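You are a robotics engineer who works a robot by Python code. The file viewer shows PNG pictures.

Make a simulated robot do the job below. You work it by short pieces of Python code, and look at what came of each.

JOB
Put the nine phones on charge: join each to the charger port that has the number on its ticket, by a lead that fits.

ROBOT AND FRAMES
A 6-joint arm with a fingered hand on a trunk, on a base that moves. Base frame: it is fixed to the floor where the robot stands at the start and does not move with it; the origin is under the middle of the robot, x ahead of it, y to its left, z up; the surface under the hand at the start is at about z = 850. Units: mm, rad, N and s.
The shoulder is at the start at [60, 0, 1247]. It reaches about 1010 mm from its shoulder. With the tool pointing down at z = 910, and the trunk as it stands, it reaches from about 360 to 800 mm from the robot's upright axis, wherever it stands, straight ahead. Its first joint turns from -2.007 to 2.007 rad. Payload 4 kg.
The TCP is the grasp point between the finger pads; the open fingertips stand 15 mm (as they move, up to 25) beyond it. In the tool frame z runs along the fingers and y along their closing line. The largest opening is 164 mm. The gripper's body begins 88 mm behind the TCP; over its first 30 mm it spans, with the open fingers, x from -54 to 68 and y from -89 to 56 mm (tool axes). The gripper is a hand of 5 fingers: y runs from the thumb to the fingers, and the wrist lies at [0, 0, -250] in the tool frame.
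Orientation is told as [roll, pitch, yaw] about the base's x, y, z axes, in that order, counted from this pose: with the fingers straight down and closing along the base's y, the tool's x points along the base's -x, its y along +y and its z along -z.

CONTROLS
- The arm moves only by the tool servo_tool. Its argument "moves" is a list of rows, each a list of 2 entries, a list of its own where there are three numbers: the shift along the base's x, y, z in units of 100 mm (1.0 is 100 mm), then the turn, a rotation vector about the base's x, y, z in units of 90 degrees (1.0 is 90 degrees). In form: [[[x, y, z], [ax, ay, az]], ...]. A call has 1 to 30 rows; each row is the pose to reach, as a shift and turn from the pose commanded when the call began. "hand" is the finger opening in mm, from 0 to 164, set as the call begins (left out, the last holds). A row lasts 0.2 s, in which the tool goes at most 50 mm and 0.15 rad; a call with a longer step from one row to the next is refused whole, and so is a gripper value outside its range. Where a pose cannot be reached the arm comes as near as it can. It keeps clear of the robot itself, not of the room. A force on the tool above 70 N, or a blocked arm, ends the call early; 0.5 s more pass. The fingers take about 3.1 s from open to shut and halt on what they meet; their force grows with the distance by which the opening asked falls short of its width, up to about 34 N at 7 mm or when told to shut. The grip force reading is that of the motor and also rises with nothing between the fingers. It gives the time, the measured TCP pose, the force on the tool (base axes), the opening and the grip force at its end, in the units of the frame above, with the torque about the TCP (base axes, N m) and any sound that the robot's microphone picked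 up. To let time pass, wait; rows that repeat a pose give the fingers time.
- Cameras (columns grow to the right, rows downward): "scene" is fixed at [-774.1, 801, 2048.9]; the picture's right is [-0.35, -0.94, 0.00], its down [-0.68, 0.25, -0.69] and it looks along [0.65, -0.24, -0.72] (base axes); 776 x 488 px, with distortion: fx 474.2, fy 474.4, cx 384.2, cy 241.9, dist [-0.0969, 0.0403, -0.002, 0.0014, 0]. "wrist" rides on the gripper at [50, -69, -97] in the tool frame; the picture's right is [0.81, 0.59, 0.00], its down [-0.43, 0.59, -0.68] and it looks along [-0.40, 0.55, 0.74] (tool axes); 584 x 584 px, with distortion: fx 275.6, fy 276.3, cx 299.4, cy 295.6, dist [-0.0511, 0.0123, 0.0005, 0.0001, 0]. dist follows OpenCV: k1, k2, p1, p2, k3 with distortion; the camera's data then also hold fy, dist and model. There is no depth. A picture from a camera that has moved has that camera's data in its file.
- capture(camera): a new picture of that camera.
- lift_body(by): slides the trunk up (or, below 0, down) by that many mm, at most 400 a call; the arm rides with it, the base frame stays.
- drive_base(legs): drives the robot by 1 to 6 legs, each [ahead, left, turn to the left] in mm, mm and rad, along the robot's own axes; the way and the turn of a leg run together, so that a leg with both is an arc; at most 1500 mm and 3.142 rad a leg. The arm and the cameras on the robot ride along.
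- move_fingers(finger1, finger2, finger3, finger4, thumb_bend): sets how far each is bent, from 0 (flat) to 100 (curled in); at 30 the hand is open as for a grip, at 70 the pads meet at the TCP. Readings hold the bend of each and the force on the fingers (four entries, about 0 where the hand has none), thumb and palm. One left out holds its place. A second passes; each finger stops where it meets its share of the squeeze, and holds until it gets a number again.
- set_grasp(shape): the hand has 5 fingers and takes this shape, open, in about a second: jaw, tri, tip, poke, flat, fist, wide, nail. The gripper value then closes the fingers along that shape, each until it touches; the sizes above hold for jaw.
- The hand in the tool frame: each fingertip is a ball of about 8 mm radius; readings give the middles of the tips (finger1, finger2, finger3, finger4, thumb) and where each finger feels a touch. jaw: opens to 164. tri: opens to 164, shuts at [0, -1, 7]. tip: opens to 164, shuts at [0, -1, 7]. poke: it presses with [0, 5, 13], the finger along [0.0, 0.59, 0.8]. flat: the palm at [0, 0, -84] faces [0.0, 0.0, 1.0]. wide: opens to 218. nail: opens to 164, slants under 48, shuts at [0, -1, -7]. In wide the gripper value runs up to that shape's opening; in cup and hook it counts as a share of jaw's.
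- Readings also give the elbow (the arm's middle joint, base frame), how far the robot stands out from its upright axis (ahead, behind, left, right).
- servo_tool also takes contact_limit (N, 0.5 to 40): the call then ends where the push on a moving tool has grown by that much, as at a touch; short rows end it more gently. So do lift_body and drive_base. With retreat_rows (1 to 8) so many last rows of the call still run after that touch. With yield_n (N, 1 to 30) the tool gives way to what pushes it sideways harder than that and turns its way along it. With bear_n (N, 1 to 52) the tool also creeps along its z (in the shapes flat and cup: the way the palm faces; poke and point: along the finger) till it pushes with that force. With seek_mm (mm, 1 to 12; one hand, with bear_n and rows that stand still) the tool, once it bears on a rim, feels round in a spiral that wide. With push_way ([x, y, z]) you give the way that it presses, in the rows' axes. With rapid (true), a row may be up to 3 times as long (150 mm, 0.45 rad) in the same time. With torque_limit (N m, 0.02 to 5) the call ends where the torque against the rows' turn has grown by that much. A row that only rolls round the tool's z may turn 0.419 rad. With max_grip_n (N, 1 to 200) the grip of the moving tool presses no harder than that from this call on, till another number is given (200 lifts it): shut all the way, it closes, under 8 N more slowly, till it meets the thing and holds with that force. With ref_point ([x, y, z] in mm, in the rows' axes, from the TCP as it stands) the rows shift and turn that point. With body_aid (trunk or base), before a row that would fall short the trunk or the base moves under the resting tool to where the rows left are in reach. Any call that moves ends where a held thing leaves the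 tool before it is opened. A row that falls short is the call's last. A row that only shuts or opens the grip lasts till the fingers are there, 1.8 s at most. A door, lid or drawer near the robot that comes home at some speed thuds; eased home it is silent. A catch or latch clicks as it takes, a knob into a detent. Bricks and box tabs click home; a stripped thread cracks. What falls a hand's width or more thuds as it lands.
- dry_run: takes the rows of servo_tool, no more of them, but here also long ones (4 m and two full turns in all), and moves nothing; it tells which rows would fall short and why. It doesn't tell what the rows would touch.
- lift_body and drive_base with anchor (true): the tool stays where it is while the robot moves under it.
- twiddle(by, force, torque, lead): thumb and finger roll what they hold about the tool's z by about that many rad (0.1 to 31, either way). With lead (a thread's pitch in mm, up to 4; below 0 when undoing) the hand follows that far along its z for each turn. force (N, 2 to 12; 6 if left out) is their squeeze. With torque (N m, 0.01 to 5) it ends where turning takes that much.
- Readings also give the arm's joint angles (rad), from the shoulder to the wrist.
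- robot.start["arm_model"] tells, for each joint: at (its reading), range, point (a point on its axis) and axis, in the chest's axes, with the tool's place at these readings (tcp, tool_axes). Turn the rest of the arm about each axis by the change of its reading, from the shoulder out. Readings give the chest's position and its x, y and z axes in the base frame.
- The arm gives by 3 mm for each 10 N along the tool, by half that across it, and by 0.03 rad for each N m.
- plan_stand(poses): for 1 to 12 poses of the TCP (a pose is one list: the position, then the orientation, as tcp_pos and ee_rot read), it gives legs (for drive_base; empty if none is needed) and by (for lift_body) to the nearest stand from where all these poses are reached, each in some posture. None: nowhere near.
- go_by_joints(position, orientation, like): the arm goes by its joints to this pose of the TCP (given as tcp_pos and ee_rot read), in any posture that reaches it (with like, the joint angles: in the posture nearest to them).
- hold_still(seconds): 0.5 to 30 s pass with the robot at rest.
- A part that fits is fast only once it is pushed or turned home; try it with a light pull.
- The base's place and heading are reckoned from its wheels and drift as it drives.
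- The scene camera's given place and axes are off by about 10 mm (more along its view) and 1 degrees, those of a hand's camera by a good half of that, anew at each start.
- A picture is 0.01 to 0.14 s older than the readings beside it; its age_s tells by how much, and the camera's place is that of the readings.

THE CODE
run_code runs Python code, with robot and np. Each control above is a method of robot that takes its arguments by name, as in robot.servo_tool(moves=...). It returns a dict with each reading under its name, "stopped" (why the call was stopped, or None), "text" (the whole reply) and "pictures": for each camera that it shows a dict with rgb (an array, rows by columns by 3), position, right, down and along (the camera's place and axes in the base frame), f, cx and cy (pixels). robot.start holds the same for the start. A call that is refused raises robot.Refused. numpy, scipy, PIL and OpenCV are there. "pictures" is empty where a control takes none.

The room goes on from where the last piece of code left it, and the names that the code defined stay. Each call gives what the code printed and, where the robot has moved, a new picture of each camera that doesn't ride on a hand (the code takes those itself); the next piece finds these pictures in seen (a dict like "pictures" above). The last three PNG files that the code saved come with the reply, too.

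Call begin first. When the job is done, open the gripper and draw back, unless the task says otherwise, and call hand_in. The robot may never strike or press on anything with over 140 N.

Request:
begin()

```text
The code runs in /workdir/runs/start0.
time: 0.0
tcp_pos: [442.2, 275.0, 1286.0]
ee_rot: [-0.002, -0.001, 0.001]
wrist_force: [0.5, 0.2, -0.6]
ft_torque: [-0.01, 0.01, -0.03]
grip_width: 163.9
finger_force: 0.0
shape: jaw
bend: [30.0, 30.0, 30.0, 30.0, 30.0]
finger forces: [0.0, 0.0, 0.1, 0.0, 0.1, 0.1]
fingertips: [[84.7, -28.1, 6.8], [52.6, 73.9, 6.9], [-53.3, 72.1, 7.0], [-84.6, -27.7, 7.8], [0.2, -90.7, 7.0]]
joint angles: [-0.621, 0.077, 0.0, 1.735, 0.0, 1.33, -0.949]
elbow: [113.1, 39.0, 1594.8]
trunk travel left (down, up): [-775.0, 215.0]
robot x, y, heading: [0.2, -3.9, -0.004]
stands out: [538.0, 308.0, 359.0, 308.0]
chest position: [1.1, 1.2, 1246.0]
chest axes: [[1.0, 0.0, -0.0007], [0.0, 1.0, -0.0017], [0.0007, 0.0017, 1.0]]
at 0 s; pictures: scene
```

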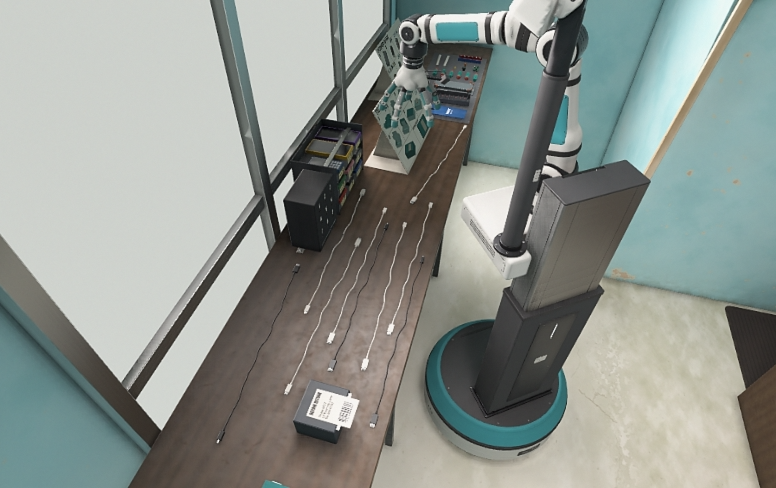

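```python
import numpy as np, cv2, json
from PIL import Image
print(robot.start.keys())
print(robot.start['arm_model'])
r=robot.capture(camera='wrist')
print(r['text'])
for k,v in r['pictures'].items():
    print(k,{a:b for a,b in v.items() if a!='rgb'})
    Image.fromarray(v['rgb']).resize((1168,1168),Image.LANCZOS).save('w.png')
s=robot.start['pictures']['scene']
print({a:b for a,b in s.items() if a!='rgb'})
Image.fromarray(s['rgb']).resize((1552,976),Image.LANCZOS).save('s.png')
```

```text
dict_keys(['stopped', 'text', 'time', 'tcp_pos', 'ee_rot', 'wrist_force', 'ft_torque', 'grip_width', 'finger_force', 'shape', 'bend', 'finger forces', 'fingertips', 'joint angles', 'elbow', 'trunk travel left (down, up)', 'robot x, y, heading', 'stands out', 'chest position', 'chest axes', 'pictures', 'arm_model'])
{'at': [-0.62116, 0.0761, 0.0, 1.73556, 0.00052, 1.32959, -0.94998], 'range': [[-1.95477, 1.95477], [-0.31416, 2.70526], [0.0, 0.0], [0.03491, 2.56563], [-2.86234, 2.86234], [-1.41372, 1.41372], [-3.00197, 3.00197]], 'point': [[59.1, -1.9, -99.6], [59.1, -2.1, 0.4], [65.5, 2.4, 105.9], [112.2, 35.5, 349.3], [221.9, 114.0, 356.5], [439.0, 269.5, 291.3], [439.1, 269.7, 221.3]], 'axis': [[0.0007, 0.0017, -1.0], [-0.5819, 0.8132, 0.0009], [0.0, 0.0, 0.0], [-0.5819, 0.8132, 0.0009], [0.79, 0.5655, -0.2369], [-0.5818, 0.8133, 0.0014], [0.0008, 0.0023, -1.0]], 'slides': [False, False, False, False, False, False, False], 'tcp': [439.2, 270.1, 41.3], 'tool_axes': [[-1.0, -0.0001, -0.0008], [-0.0001, 1.0, 0.0023], [0.0008, 0.0023, -1.0]]}
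taken
wrist {'position': array([ 390.5,  203.6, 1383.3]), 'right': array([-8.088e-01,  5.882e-01, -2.000e-04]), 'down': array([0.4329, 0.5954, 0.6769]), 'along': array([ 0.3982,  0.5474, -0.7361]), 'f': 275.6, 'cx': 299.4, 'cy': 295.6, 'fy': 276.3, 'dist': array([-0.0511,  0.0123,  0.0005,  0.0001,  0.    ]), 'model': 'radial', 'age_s': 0.023}
{'position': array([-774.1,  801. , 2048.9]), 'right': array([-0.3516, -0.9361,  0.    ]), 'down': array([-0.6775,  0.2545, -0.6901]), 'along': array([ 0.646 , -0.2426, -0.7238]), 'f': 474.2, 'cx': 384.2, 'cy': 241.9, 'fy': 474.4, 'dist': array([-0.0969,  0.0403, -0.002 ,  0.0014,  0.    ]), 'model': 'radial', 'age_s': 0.063}
at 0 s; pictures: w.png, s.png
```

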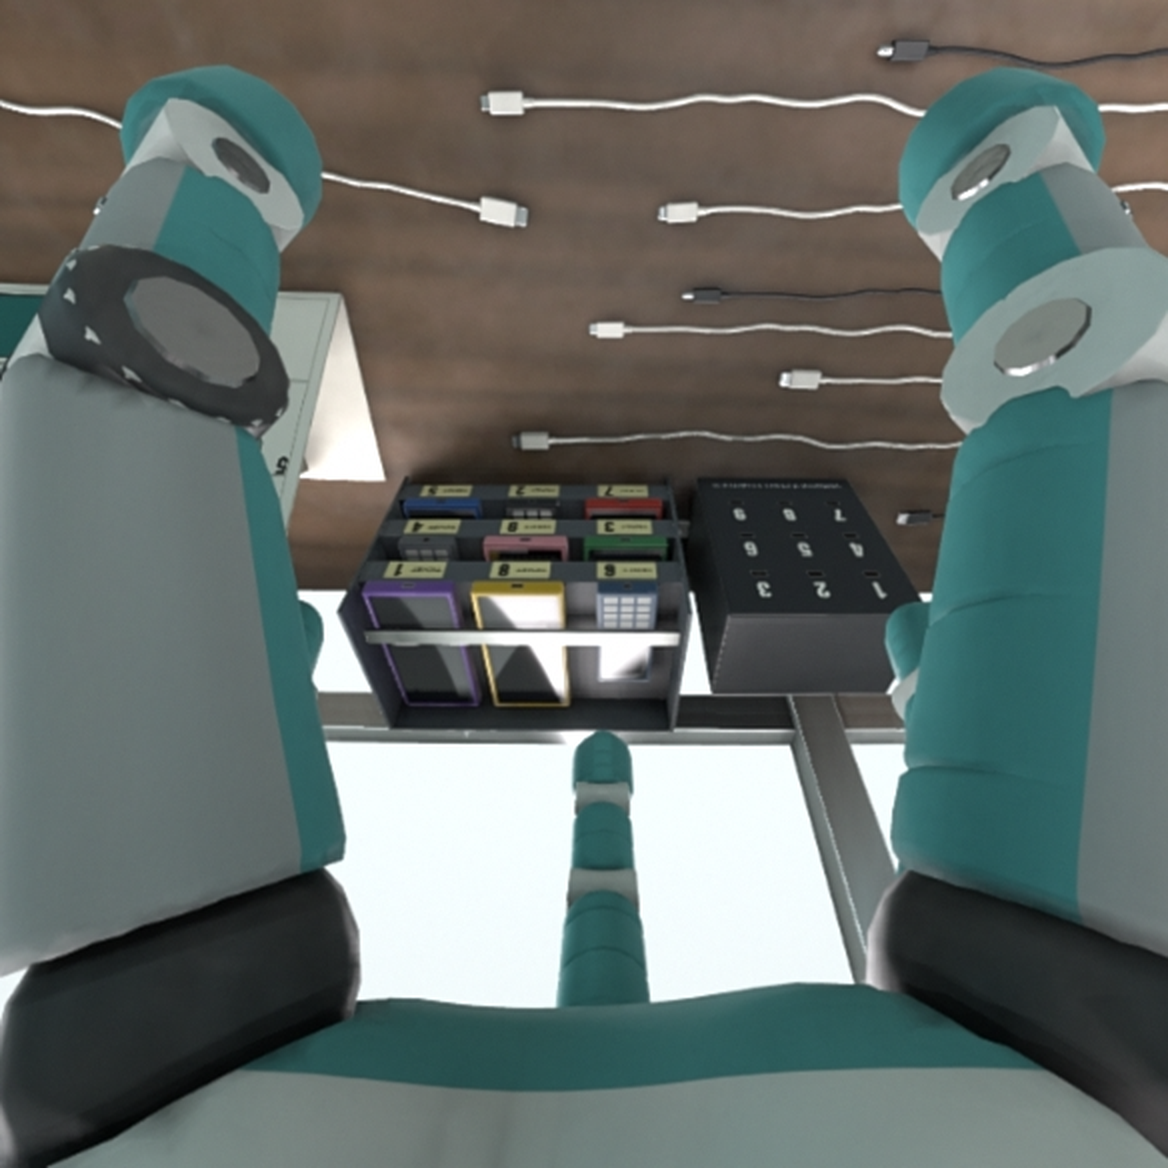

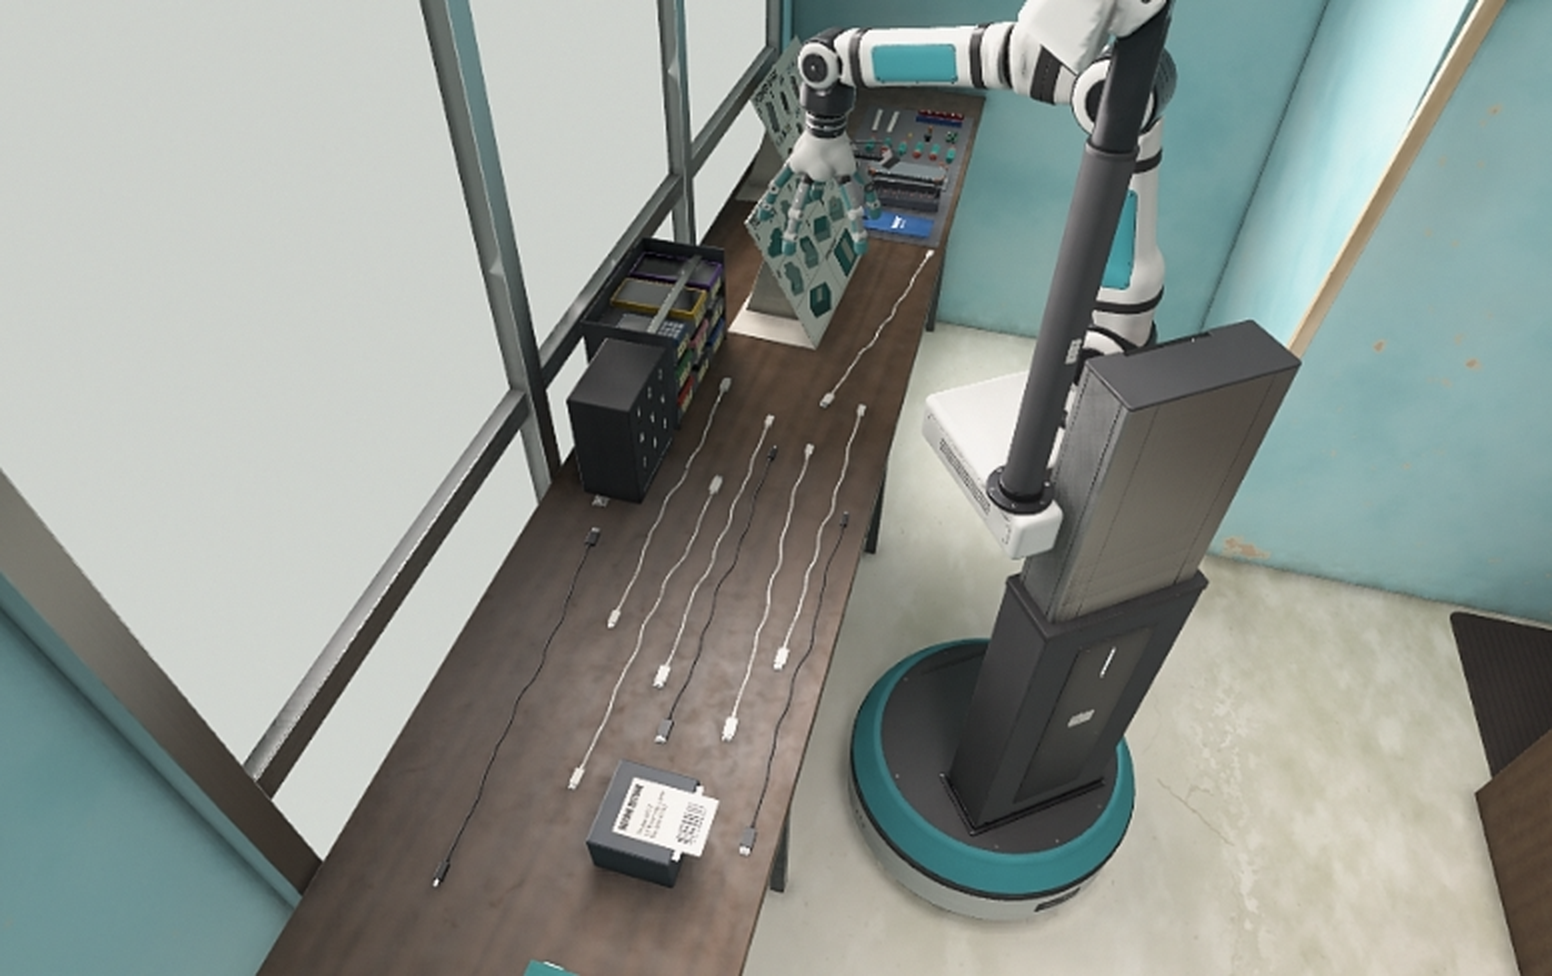

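```python
lib = r'''
import numpy as np, cv2, pickle, time
from PIL import Image, ImageDraw
from scipy.spatial.transform import Rotation as Rot
np.set_printoptions(precision=2,suppress=True,linewidth=160)
R0=np.diag([-1.,1,-1])
def rpy2R(rpy): return Rot.from_euler('xyz',rpy).as_matrix()@R0
def R2rpy(R): return Rot.from_matrix(R@R0.T).as_euler('xyz')
def unit(v): v=np.array(v,float); return v/np.linalg.norm(v)
def Kof(p): return np.array([[p['f'],0,p['cx']],[0,p['fy'],p['cy']],[0,0,1.]])
def Rcam(p):
    M=np.array([p['right'],p['down'],p['along']]).T
    u,s,vt=np.linalg.svd(M); return u@vt
def ray(p,uv):
    n=cv2.undistortPointsIter(np.array(uv,float).reshape(-1,1,2),Kof(p),np.array(p['dist']),None,None,(3,50,1e-9)).reshape(-1,2)
    d=np.c_[n,np.ones(len(n))]@Rcam(p).T
    return d/np.linalg.norm(d,axis=1)[:,None]
def onplane(p,uv,p0,n):
    d=ray(p,uv); n=np.array(n,float)
    t=((np.array(p0,float)-p['position'])@n)/(d@n)
    return p['position']+d*t[:,None]
def onz(p,uv,z): return onplane(p,uv,[0,0,z],[0,0,1])
def proj(p,X):
    X=np.array(X,float).reshape(-1,3)
    c=(X-p['position'])@Rcam(p)
    uv,_=cv2.projectPoints(c,np.zeros(3),np.zeros(3),Kof(p),np.array(p['dist']))
    return uv.reshape(-1,2)
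def tri(obs):
    A=np.zeros((3,3));b=np.zeros(3)
    for p,uv in obs:
        d=ray(p,uv)[0];M=np.eye(3)-np.outer(d,d);A+=M;b+=M@p['position']
    X=np.linalg.solve(A,b)
    return X,[float(np.linalg.norm(proj(p,X)[0]-uv)) for p,uv in obs]
'''
open('lib.py','w').write(lib); exec(lib)
W0=r['pictures']['wrist']; S0=robot.start['pictures']['scene']
pairs={'w1':((503,103),(861,410)),'w2':((500,211),(827,401)),'w3':((680,212),(809,451)),'b4':((706,296),(772,453)),'w5':((608,330),(769,421)),'w6':((803,379),(715,485)),'w7':((533,441),(725,384)),'b8':((910,50),(845,520)),'b9':((915,518),(592,537)),
'chTFL':((918,613),(630,411)),'chTFR':((726,614),(670,348))}
for k,(a,b) in pairs.items():
    print(k,tri([(W0,np.array(a)/2),(S0,np.array(b)/2)]))
```

```text
w1 (array([449.52, 155.18, 817.15]), [4.37725005950772, 1.361301634458833])
w2 (array([499.71, 206.86, 816.32]), [4.6131163935695945, 1.7112376599365446])
w3 (array([373.82, 297.34, 826.11]), [4.958772936948608, 1.9414031424599283])
b4 (array([387.52, 365.9 , 833.68]), [5.012567213985456, 2.2396640021478094])
w5 (array([477.79, 338.68, 827.71]), [5.287343276255064, 2.431922145940103])
w6 (array([345.31, 489.17, 837.05]), [4.359812770093653, 2.2948626015064675])
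w7 (array([607.34, 382.99, 833.08]), [4.98842491780516, 2.646412696618076])
b8 (array([186.1 , 306.76, 835.06]), [5.474590569959951, 1.6820679308114734])
b9 (array([299.62, 721.91, 843.79]), [3.8747278838325223, 2.6910679816606216])
chTFL (array([ 355.74,  619.16, 1050.91]), [6.677749904527415, 3.575744940906861])
chTFR (array([ 484.87,  515.79, 1056.02]), [8.461988042347144, 4.116790584214382])
at 0 s; pictures: none, as the robot has not moved
```

```python
lib2 = r'''
U=np.array([0.809,-0.588,0]);U/=np.linalg.norm(U);V=np.array([-U[1],U[0],0]);Z=np.array([0,0,1.])
T=np.array([U,V,Z]).T
def tb(X): return np.array(X,float)@T
def wd(X): return np.array(X,float)@T.T
def ortho(p,z,u0,u1,v0,v1,s=1.0):
    us=np.arange(u0,u1,1/s);vs=np.arange(v1,v0,-1/s)
    uu,vv=np.meshgrid(us,vs)
    X=wd(np.c_[uu.ravel(),vv.ravel(),np.full(uu.size,z)])
    uv=proj(p,X).astype(np.float32)
    c=(X-p['position'])@Rcam(p)
    bad=(c[:,2]<=0)|(np.hypot(c[:,0],c[:,1])>1.8*c[:,2]); uv[bad]=-10
    return cv2.remap(p['rgb'],uv[:,0].reshape(uu.shape),uv[:,1].reshape(uu.shape),cv2.INTER_CUBIC)
def grid(im,u0,u1,v0,v1,s,step=100):
    I=Image.fromarray(im);d=ImageDraw.Draw(I)
    for u in np.arange(np.ceil(u0/step)*step,u1,step):
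        d.line([((u-u0)*s,0),((u-u0)*s,10)],fill=(255,255,0));d.text(((u-u0)*s+2,10),str(int(u)),fill=(255,255,0))
        for v in np.arange(np.ceil(v0/step)*step,v1,step):
            x,y=(u-u0)*s,(v1-v)*s
            d.line([(x-3,y),(x+3,y)],fill=(255,255,0));d.line([(x,y-3),(x,y+3)],fill=(255,255,0))
    for v in np.arange(np.ceil(v0/step)*step,v1,step):
        d.text((2,(v1-v)*s),str(int(v)),fill=(255,255,0))
    return I
'''
open('lib2.py','w').write(lib2); exec(lib2)
grid(ortho(S0,850,-800,900,100,950,0.9),-800,900,100,950,0.9).save('s.png')
grid(ortho(W0,850,-300,700,200,950,1.4),-300,700,200,950,1.4).save('w.png')
print(tb([442,275,1286]))
```

```text
[ 195.86  482.32 1286.  ]
at 0 s; pictures: s.png, w.png
```

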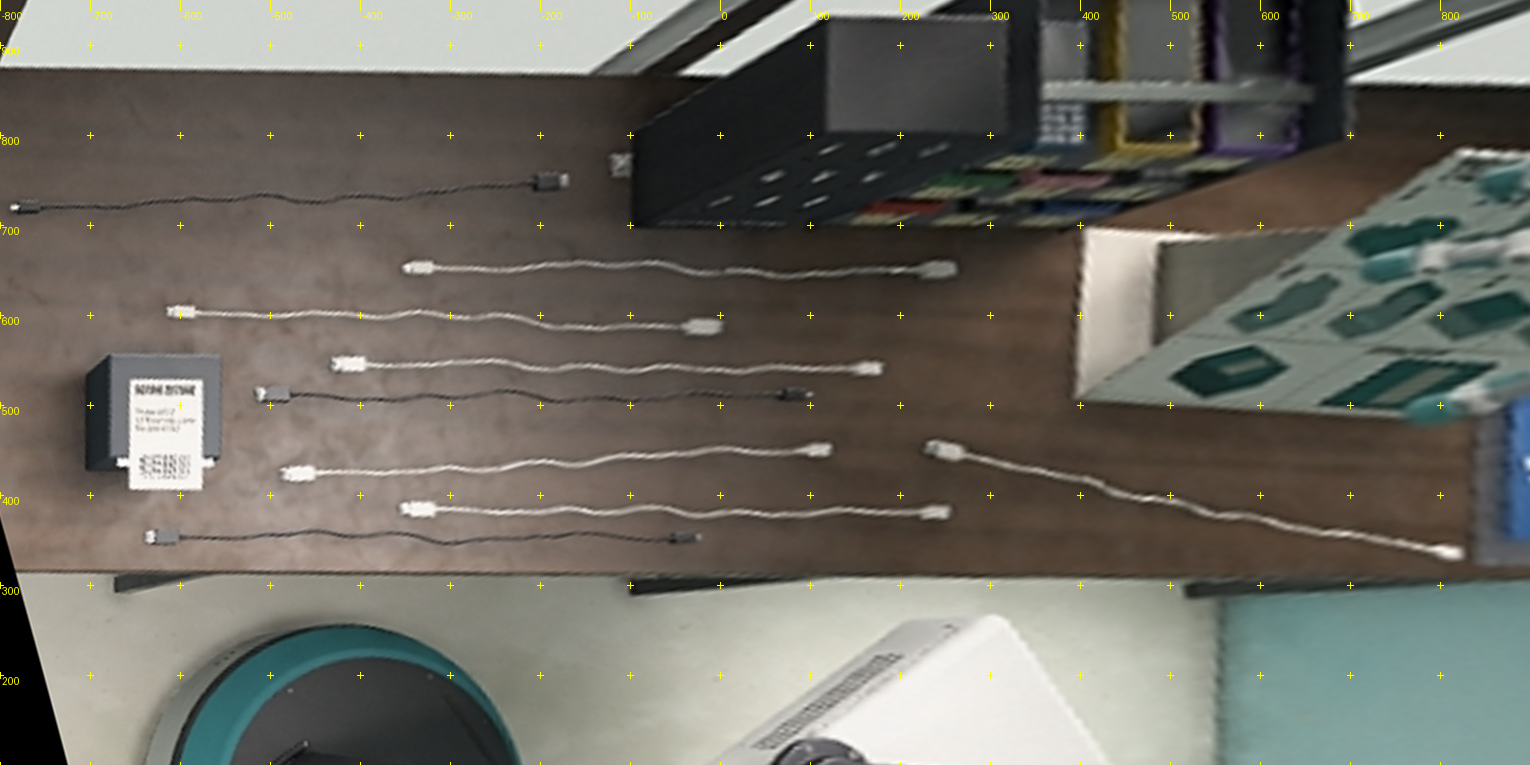

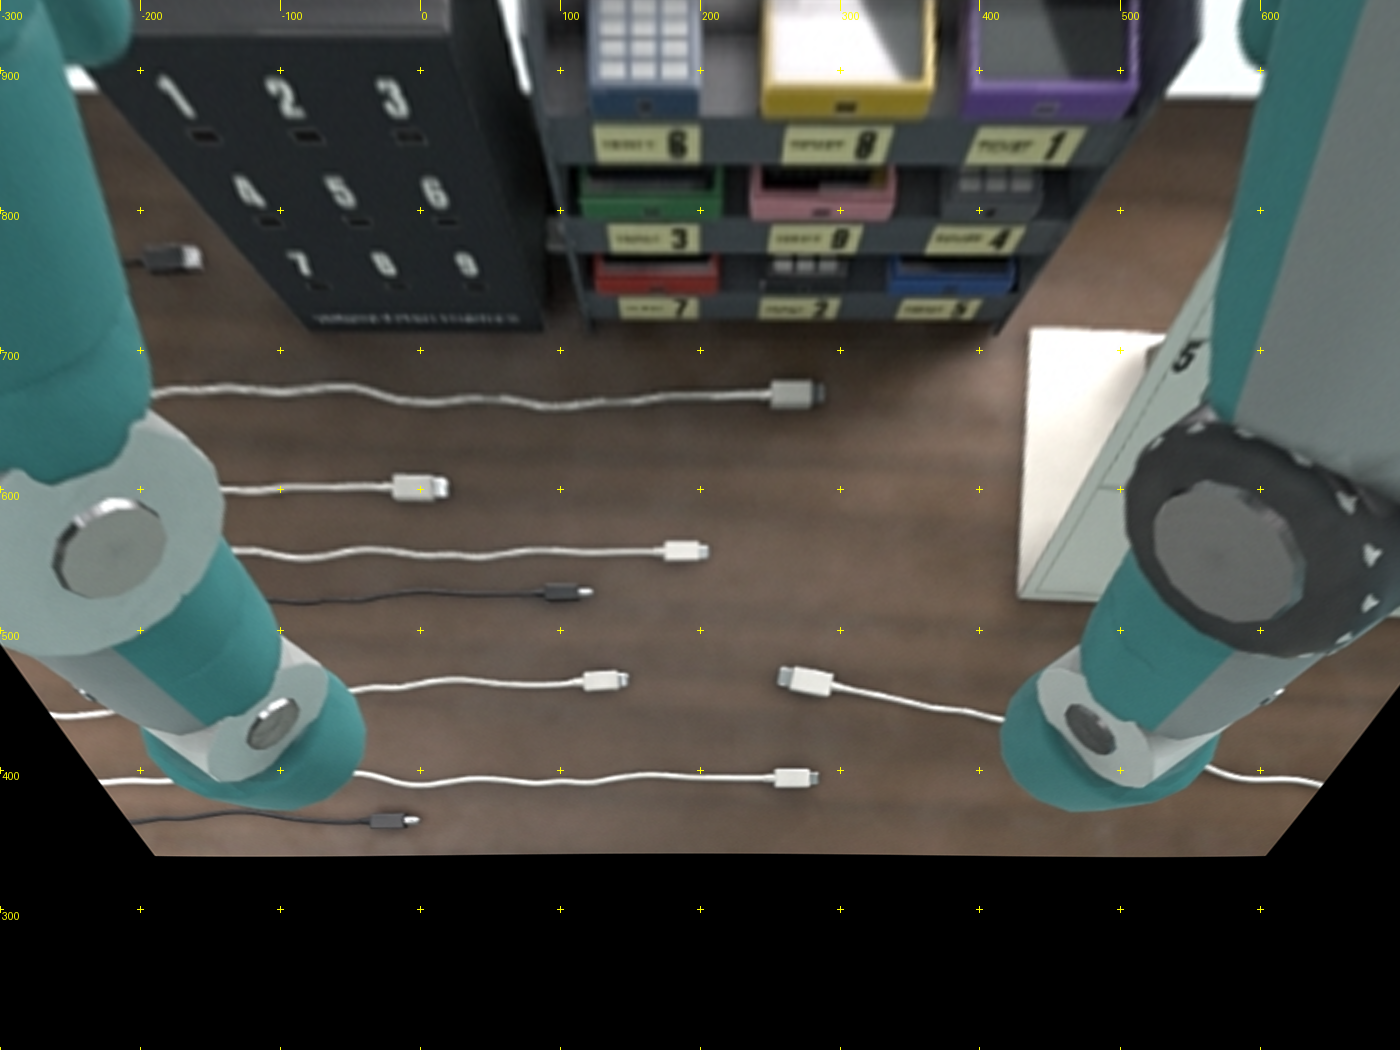

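```python
def show(r,keys=('tcp_pos','ee_rot','wrist_force','grip_width','finger_force','bend','fingertips','stopped')):
    for k in keys: print(k,r.get(k))
ims=[]
for sh in ['tip','nail']:
    r=robot.set_grasp(shape=sh); print(sh); show(r,('grip_width','bend','fingertips'))
    for h in (60,30,15):
        r=robot.servo_tool(moves=[[[0,0,0],[0,0,0]]]*6,hand=h); show(r,('grip_width','bend','fingertips'))
        if h in(30,15): ims.append(robot.capture(camera='wrist')['pictures']['wrist']['rgb'])
print(r['text']); print(r['pictures'].keys())
Image.fromarray(np.vstack([np.hstack(ims[:2]),np.hstack(ims[2:])])).save('w.png')
```

```text
tip
grip_width 163.9
bend [9.0, 30.0, 30.0, 9.0, 23.0]
fingertips [[108.3, -34.7, -5.9], [52.6, 73.9, 6.9], [-53.3, 72.1, 7.0], [-107.7, -35.6, -5.8], [0.2, -90.7, 7.0]]
grip_width 58.8
bend [0.0, 55.0, 55.0, 0.0, 55.0]
fingertips [[111.5, -37.3, -11.7], [22.0, 30.8, 7.5], [-21.7, 31.8, 7.3], [-111.8, -37.1, -11.8], [-0.1, -38.7, 7.5]]
grip_width 28.5
bend [0.0, 63.0, 63.0, 0.0, 63.0]
fingertips [[112.6, -36.6, -11.5], [12.9, 18.0, 7.3], [-12.2, 18.1, 6.5], [-113.7, -37.0, -10.4], [0.0, -23.3, 6.6]]
grip_width 15.8
bend [0.0, 67.0, 67.0, 0.0, 66.0]
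fingertips [[112.6, -36.6, -11.5], [8.4, 12.5, 5.7], [-8.3, 12.0, 6.1], [-113.7, -37.0, -10.4], [0.2, -15.8, 6.6]]
nail
grip_width 156.8
bend [0.0, 31.0, 31.0, 0.0, 32.0]
fingertips [[112.6, -36.6, -11.5], [52.4, 70.7, 6.6], [-52.8, 70.8, 6.9], [-113.7, -37.0, -10.4], [-0.1, -89.4, 7.1]]
grip_width 59.3
bend [0.0, 57.0, 57.0, 0.0, 49.0]
fingertips [[112.6, -36.6, -11.5], [22.6, 31.1, -1.0], [-23.3, 31.1, -1.2], [-109.4, -36.1, -9.4], [-0.4, -37.6, 0.2]]
grip_width 30.4
bend [0.0, 68.0, 68.0, 0.0, 57.0]
fingertips [[111.1, -36.4, -8.2], [14.3, 18.5, -8.1], [-13.8, 18.7, -8.0], [-112.8, -37.6, -10.8], [-0.5, -23.6, -7.4]]
grip_width 14.7
bend [0.0, 72.0, 72.0, 0.0, 61.0]
fingertips [[111.1, -36.4, -8.2], [8.3, 11.6, -7.8], [-10.0, 12.1, -8.1], [-112.8, -37.6, -10.8], [0.3, -14.6, -8.2]]
time: 17.1
tcp_pos: [438.6, 273.5, 1286.2]
ee_rot: [-0.002, 0.001, 0.001]
wrist_force: [-0.5, -0.1, 0.7]
mean force: [0.05, 0.29, -0.08]
ft_torque: [0.01, 0.01, -0.02]
grip_width: 14.7
finger_force: 0.1
shape: nail
bend: [0.0, 72.0, 72.0, 0.0, 61.0]
finger forces: [0.0, 0.0, 0.0, 0.0, 0.0, 0.0]
fingertips: [[111.1, -36.4, -8.2], [8.3, 11.6, -7.8], [-10.0, 12.1, -8.1], [-112.8, -37.6, -10.8], [0.3, -14.6, -8.2]]
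joint angles: [-0.621, 0.073, 0.0, 1.738, 0.0, 1.332, -0.949]
elbow: [109.9, 36.6, 1593.6]
joints allow a turn about the tool's z of: [3.84, -1.92]
trunk travel left (down, up): [-775.0, 215.0]
robot x, y, heading: [0.2, -3.9, -0.004]
stands out: [566.0, 308.0, 336.0, 308.0]
chest position: [1.1, 1.2, 1246.0]
chest axes: [[1.0, 0.0, -0.0007], [0.0, 1.0, -0.0017], [0.0007, 0.0017, 1.0]]
dict_keys([])
at 17 s; pictures: scene, w.png
```

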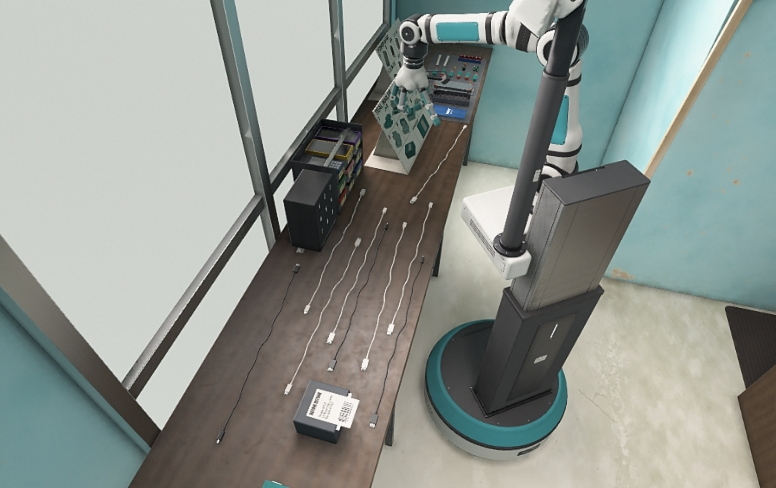

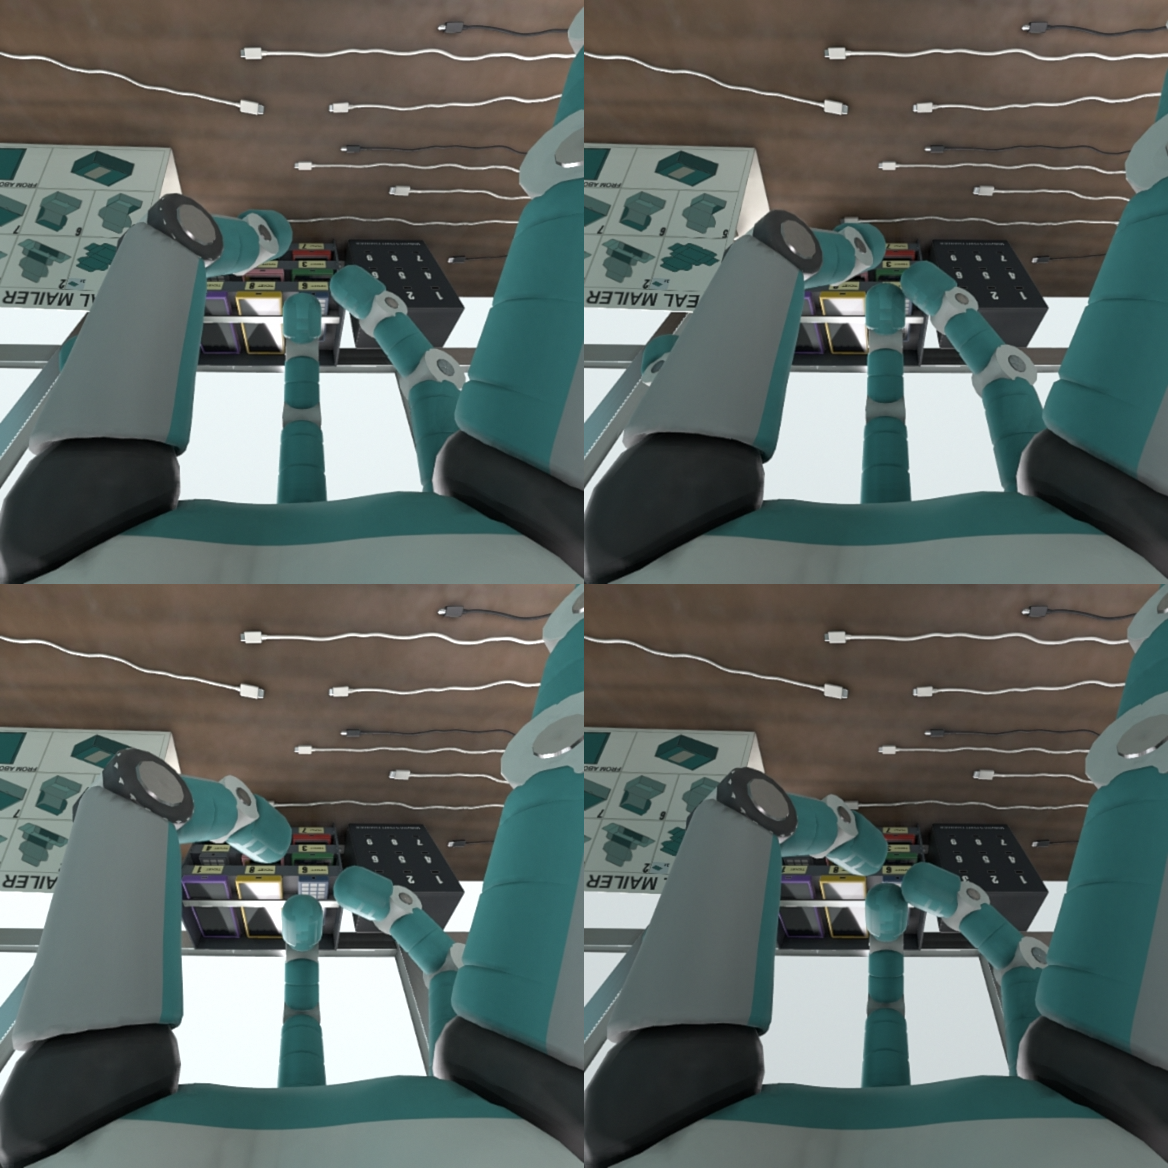

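```python
r=robot.set_grasp(shape='jaw'); show(r,('grip_width','bend','fingertips'))
ims=[]
for b in (50,60,70,80,90,100):
    r=robot.move_fingers(finger3=b); print(b,r['bend'],r['fingertips'][2],r['finger forces'])
    ims.append(robot.capture(camera='wrist')['pictures']['wrist']['rgb'])
Image.fromarray(np.vstack([np.hstack(ims[:3]),np.hstack(ims[3:])])).save('w.png')
print(r['text'])
```

```text
grip_width 158.9
bend [29.0, 31.0, 31.0, 31.0, 32.0]
fingertips [[85.7, -27.3, 6.9], [51.6, 70.8, 6.4], [-51.2, 70.3, 6.9], [-84.1, -26.9, 8.6], [-0.3, -89.1, 7.8]]
50 [30.0, 30.0, 48.0, 30.0, 30.0] [-30.6, 43.7, 8.0] [0.0, 0.1, 0.0, 0.1, 0.0, 0.0]
60 [30.0, 30.0, 60.0, 30.0, 31.0] [-17.5, 22.3, 7.7] [0.0, 0.0, 0.0, 0.1, 0.0, 0.0]
70 [30.0, 30.0, 68.0, 30.0, 31.0] [-7.1, 8.7, 6.8] [0.1, 0.1, 0.0, 0.1, 0.1, 0.0]
80 [30.0, 30.0, 80.0, 30.0, 31.0] [4.7, -6.2, -7.4] [0.1, 0.0, 0.0, 0.0, 0.0, 0.0]
90 [30.0, 30.0, 90.0, 30.0, 31.0] [11.0, -14.0, -26.0] [0.0, 0.0, 0.1, 0.0, 0.0, 0.1]
100 [30.0, 30.0, 100.0, 30.0, 31.0] [13.0, -16.4, -46.1] [0.0, 0.0, 0.0, 0.1, 0.1, 0.1]
time: 24.0
tcp_pos: [438.6, 273.5, 1286.2]
ee_rot: [-0.002, 0.001, 0.001]
wrist_force: [-0.4, -0.7, -0.1]
mean force: [0.05, 0.2, 0.04]
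ft_torque: [0.01, -0.01, 0.07]
grip_width: 90.8
finger_force: 0.0
shape: fingers
bend: [30.0, 30.0, 100.0, 30.0, 31.0]
finger forces: [0.0, 0.0, 0.0, 0.1, 0.1, 0.1]
fingertips: [[85.7, -27.3, 6.9], [53.4, 72.9, 6.9], [13.0, -16.4, -46.1], [-85.7, -27.6, 5.7], [-0.6, -90.1, 7.2]]
joint angles: [-0.621, 0.073, 0.0, 1.738, 0.0, 1.332, -0.949]
elbow: [109.9, 36.6, 1593.6]
trunk travel left (down, up): [-775.0, 215.0]
robot x, y, heading: [0.2, -3.9, -0.004]
stands out: [537.0, 308.0, 358.0, 308.0]
chest position: [1.1, 1.2, 1246.0]
chest axes: [[1.0, 0.0, -0.0007], [0.0, 1.0, -0.0017], [0.0007, 0.0017, 1.0]]
at 24 s; pictures: scene, w.png
```

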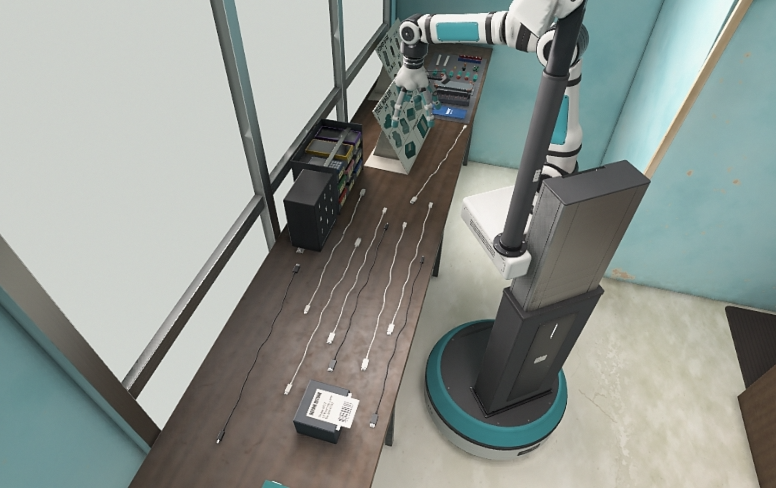

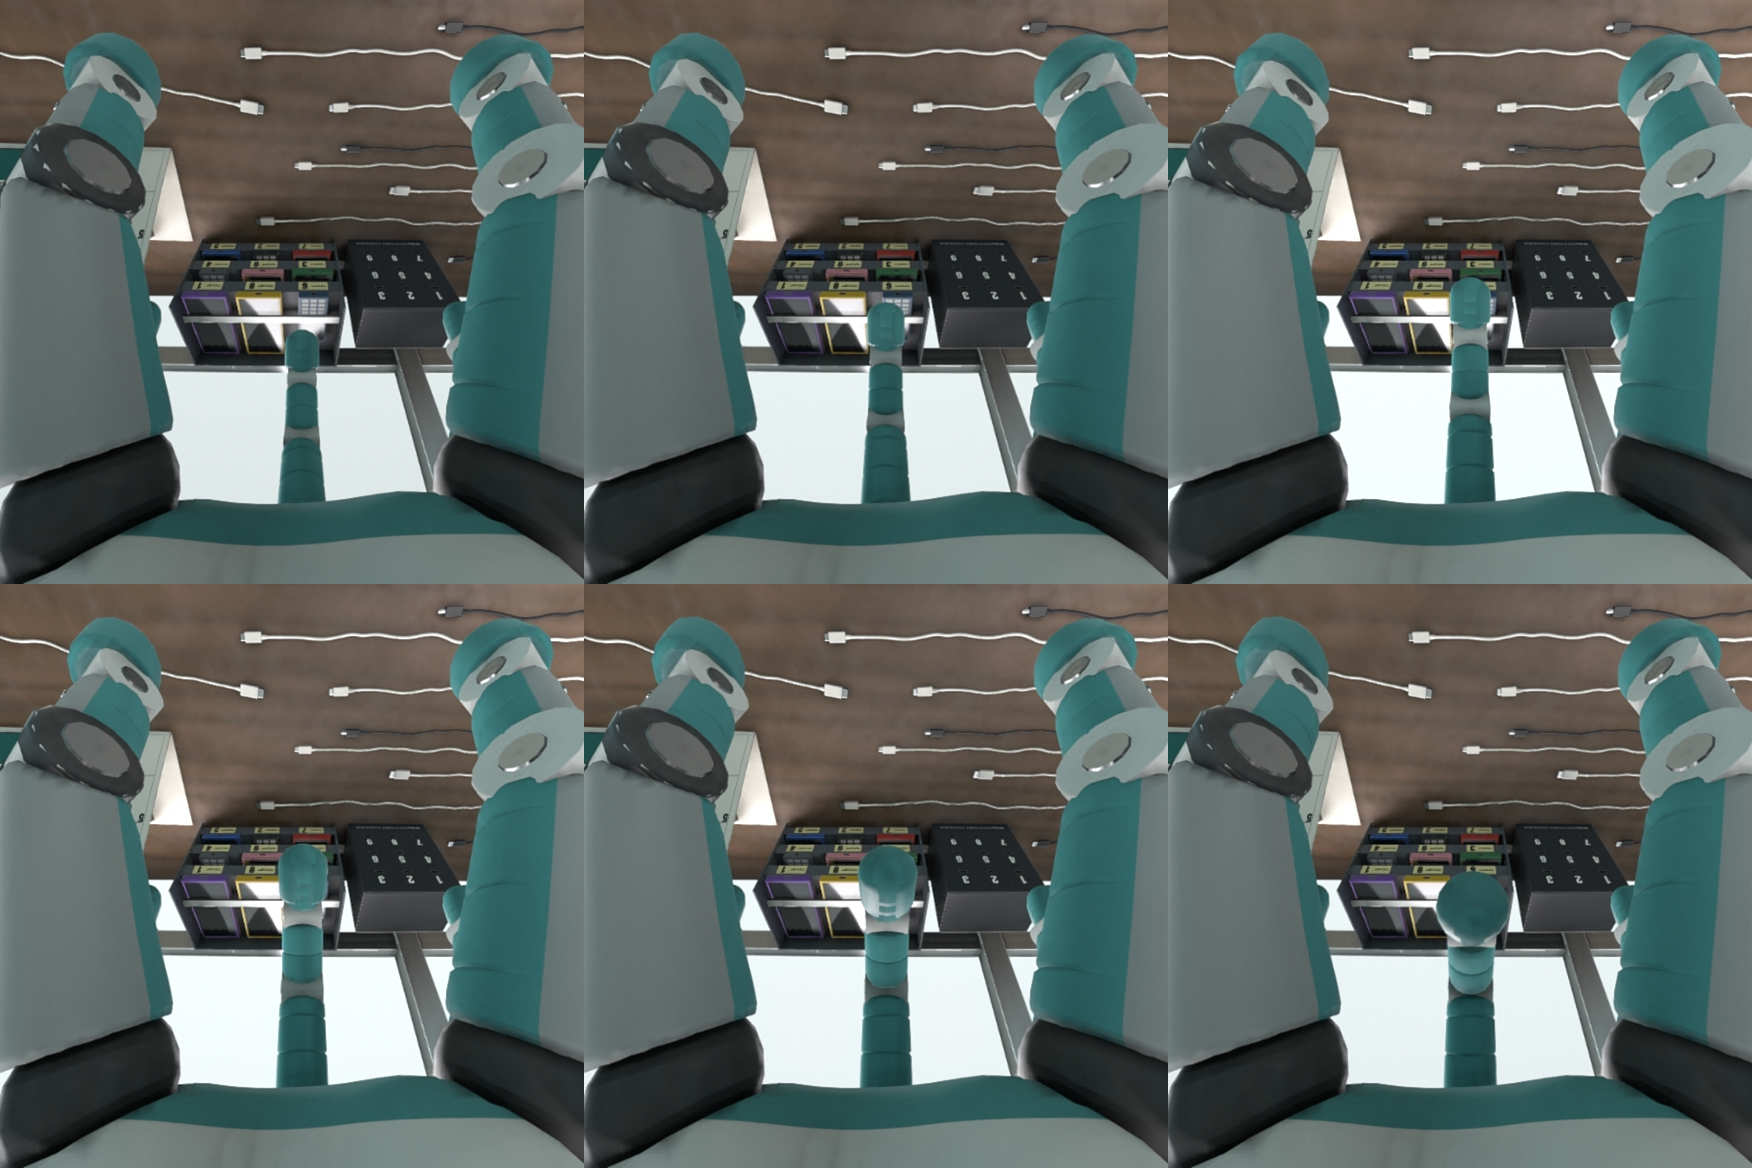

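```python
def cap(c='wrist'): return robot.capture(camera=c)['pictures'][c]
ims=[]
def t(**k):
    r=robot.move_fingers(**k); print(k,r['bend'],r['fingertips'],r['finger forces'],r['stopped']); ims.append(cap()['rgb']); return r
t(finger2=100)
t(finger4=100)
t(finger1=100)
t(finger1=100,finger2=100,finger3=100,finger4=100)
t(finger1=30,finger2=30,finger3=30,finger4=30,thumb_bend=30)
t(finger1=30,finger2=30,finger3=30,finger4=30,thumb_bend=30)
Image.fromarray(np.vstack([np.hstack(ims[:3]),np.hstack(ims[3:])])).save('w.png')
```

```text
{'finger2': 100} [30.0, 61.0, 100.0, 30.0, 30.0] [[85.7, -27.3, 6.9], [15.3, 21.1, 7.0], [13.0, -16.4, -46.1], [-85.7, -27.6, 5.7], [-0.6, -90.1, 7.2]] [0.0, 0.0, 0.0, 0.1, 0.1, 0.0] None
{'finger4': 100} [30.0, 91.0, 100.0, 62.0, 31.0] [[85.7, -27.3, 6.9], [-9.4, -13.5, -28.3], [13.6, -19.7, -53.7], [-23.0, -6.8, 6.4], [-0.6, -90.1, 7.2]] [0.0, 0.0, 0.0, 0.1, 0.1, 0.1] None
{'finger1': 100} [62.0, 93.0, 100.0, 81.0, 32.0] [[22.6, -7.5, 6.7], [-8.9, -15.5, -34.0], [14.5, -18.7, -57.1], [6.9, 1.3, -12.7], [-0.6, -90.1, 7.2]] [0.0, 0.0, 0.0, 0.1, 0.0, 0.1] None
{'finger1': 100, 'finger2': 100, 'finger3': 100, 'finger4': 100} [78.0, 95.0, 100.0, 84.0, 30.0] [[-2.7, -1.9, -5.8], [-9.4, -17.8, -38.1], [14.5, -19.0, -59.7], [9.0, 9.0, -17.0], [-0.6, -90.1, 7.2]] [0.0, 0.0, 0.0, 0.0, 0.1, 0.0] None
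{'finger1': 30, 'finger2': 30, 'finger3': 30, 'finger4': 30, 'thumb_bend': 30} [44.0, 62.0, 79.0, 49.0, 31.0] [[57.2, -18.4, 14.1], [15.1, 20.2, 6.4], [0.2, 1.2, -11.9], [-45.8, -15.6, 14.3], [-0.2, -91.7, 6.0]] [0.0, 0.1, 0.1, 0.1, 0.0, 0.0] None
{'finger1': 30, 'finger2': 30, 'finger3': 30, 'finger4': 30, 'thumb_bend': 30} [30.0, 32.0, 40.0, 30.0, 31.0] [[84.8, -26.5, 7.2], [50.3, 69.6, 6.7], [-40.8, 56.2, 10.4], [-86.2, -28.2, 7.1], [0.0, -89.8, 6.4]] [0.0, 0.1, 0.1, 0.0, 0.0, 0.1] None
at 32 s; pictures: scene, w.png
```

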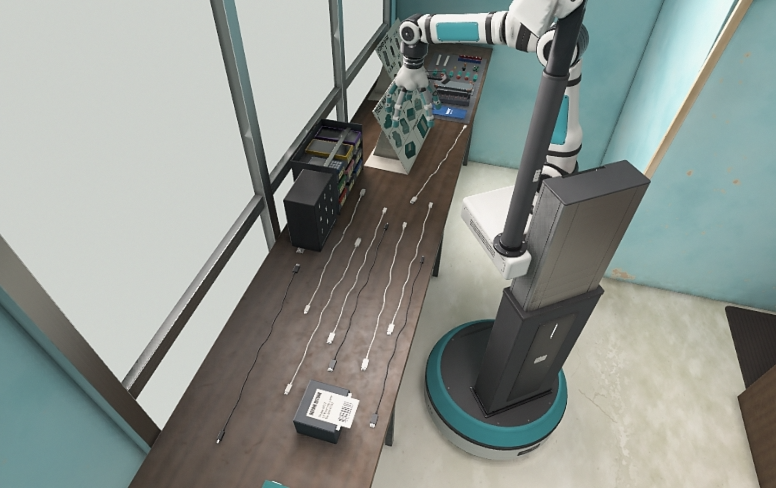

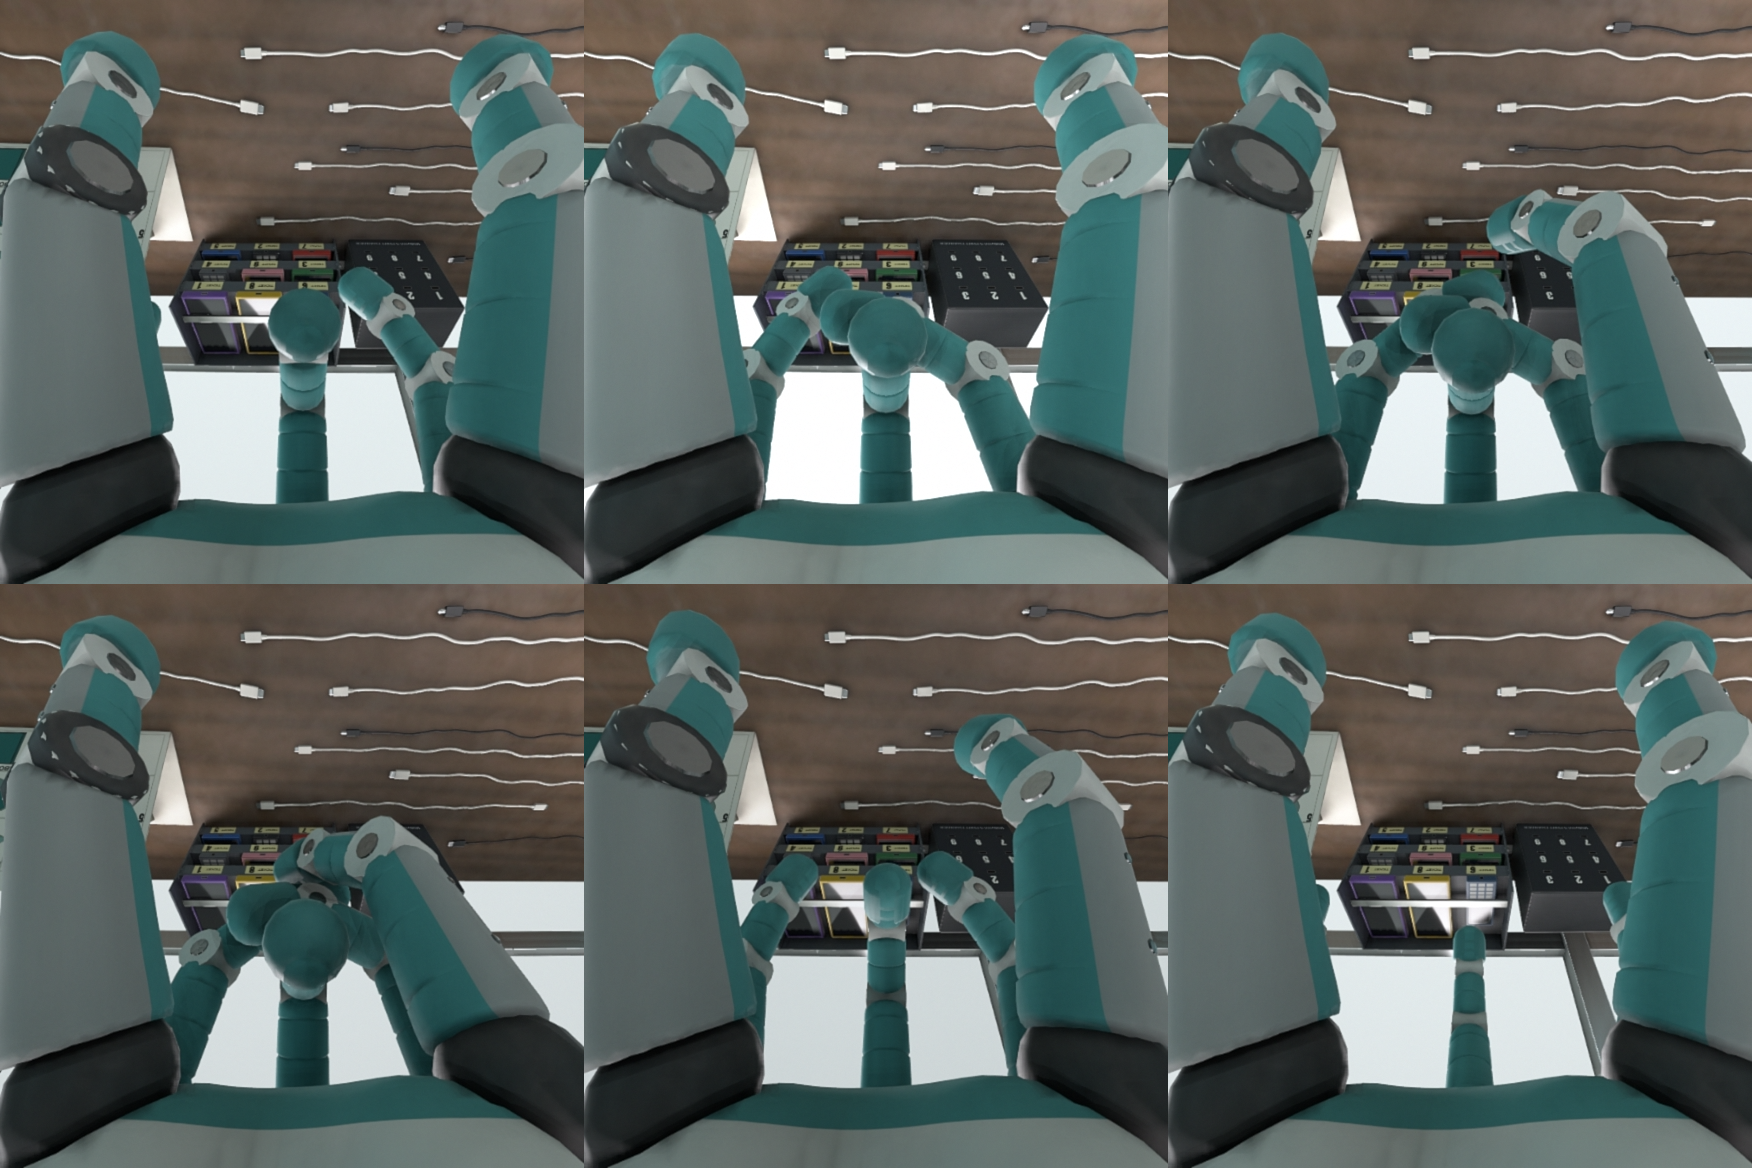

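```python
lib3=r'''
class St: pass
if 'S' not in globals():
    S=St(); S.r=None; S.pics={}; S.cmd=None
def upd(r):
    S.r=r; S.p=np.array(r['tcp_pos'],float); S.R=rpy2R(r['ee_rot']); return r
def still(t=0.5): return upd(robot.hold_still(seconds=t))
def snap(name=None):
    p=robot.capture(camera='wrist')['pictures']['wrist']
    p['tcp']=S.p.copy(); p['R']=S.R.copy(); p['tips']=np.array(S.r['fingertips']); p['q']=S.r['joint angles']; p['base']=S.r['robot x, y, heading']
    if name: S.pics[name]=p
    S.last=p
    return p
def rows_to(p0,R0_,p1,R1,dp=40,da=0.12,nmin=1):
    rv=Rot.from_matrix(R1@R0_.T).as_rotvec(); d=np.array(p1)-p0
    n=int(max(nmin,np.ceil(np.linalg.norm(d)/dp),np.ceil(np.linalg.norm(rv)/da)))
    return d,rv,n
def mkrow(d,rv): return [list(map(float,np.array(d)/100)),list(map(float,np.array(rv)/(np.pi/2)))]
def dry(p1,R1):
    d,rv,n=rows_to(S.p,S.R,p1,R1,60,0.2); n=min(n,30)
    return robot.dry_run(moves=[mkrow(d*k/n,rv*k/n) for k in range(1,n+1)])
def mv(p1,R1=None,dp=35,da=0.11,quiet=False,**kw):
    """world target; starts from measured pose"""
    if R1 is None: R1=S.R
    d,rv,n=rows_to(S.p,S.R,p1,R1,dp,da)
    k0=0
    while k0<n:
        m=min(29,n-k0)
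        rows=[mkrow(d*k/n,rv*k/n) for k in range(1,m+1)]
        r=upd(robot.servo_tool(moves=rows,**kw)); k0+=m
        if r['stopped']: print('STOP',r['stopped']); break
    e=np.array(p1)-S.p; ea=Rot.from_matrix(R1@S.R.T).as_rotvec()
    if not quiet or np.linalg.norm(e)>4: print('at',tb(S.p),'err',tb(e),np.degrees(tb(ea)),'q',np.array(r['joint angles']),'F',tb(r['wrist_force']))
    return r
def Rz(a): return Rot.from_euler('z',a,degrees=True).as_matrix()
def Rx(a): return Rot.from_euler('x',a,degrees=True).as_matrix()
def Ry(a): return Rot.from_euler('y',a,degrees=True).as_matrix()
def Rtool(az,head,tilt):
    """tool azimuth az (deg, tool frame) points to table heading head (deg from u, ccw); fingers tilted by tilt toward head"""
    e=np.array([np.cos(np.radians(az)),np.sin(np.radians(az)),0]); A=np.array([e,np.cross(Z,e),Z]).T
    h=wd([np.cos(np.radians(head)),np.sin(np.radians(head)),0]); t=np.radians(tilt)
    z=np.sin(t)*h-np.cos(t)*Z; x=np.cos(t)*h+np.sin(t)*Z
    return np.array([x,np.cross(z,x),z]).T@A.T
def sv(p,name='w.png',s=2,rot=True,box=None):
    im=p['rgb']
    if box is not None: im=im[box[1]:box[3],box[0]:box[2]]
    I=Image.fromarray(im).resize((int(im.shape[1]*s),int(im.shape[0]*s)),Image.BICUBIC)
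    if rot: I=I.rotate(180)
    I.save(name)
def face(p,v,u0,u1,z0,z1,s=3.):
    us=np.arange(u0,u1,1/s);zs=np.arange(z1,z0,-1/s)
    uu,zz=np.meshgrid(us,zs)
    X=wd(np.c_[uu.ravel(),np.full(uu.size,v),zz.ravel()])
    uv=proj(p,X).astype(np.float32)
    c=(X-p['position'])@Rcam(p)
    bad=(c[:,2]<=0)|(np.hypot(c[:,0],c[:,1])>1.8*c[:,2]); uv[bad]=-10
    return cv2.remap(p['rgb'],uv[:,0].reshape(uu.shape),uv[:,1].reshape(uu.shape),cv2.INTER_CUBIC)
'''
open('lib3.py','w').write(lib3); exec(lib3)
upd(robot.move_fingers(finger1=5,finger2=5,finger3=5,finger4=5,thumb_bend=5)); still(0.5)
print(Rtool(126,90,0).round(3))
print(dry(wd([0,540,1050]),Rtool(126,90,25))['text'])
```

```text
[[-1.  0.  0.]
 [ 0.  1.  0.]
 [ 0.  0. -1.]]
every row is in reach
fingertips at the last pose, as now bent (base frame): [[211.0, 404.0, 1020.0], [246.0, 524.0, 1075.0], [379.0, 519.0, 1110.0], [426.0, 394.0, 1075.0], [321.0, 322.0, 1021.0]]
at 33 s; pictures: scene
```

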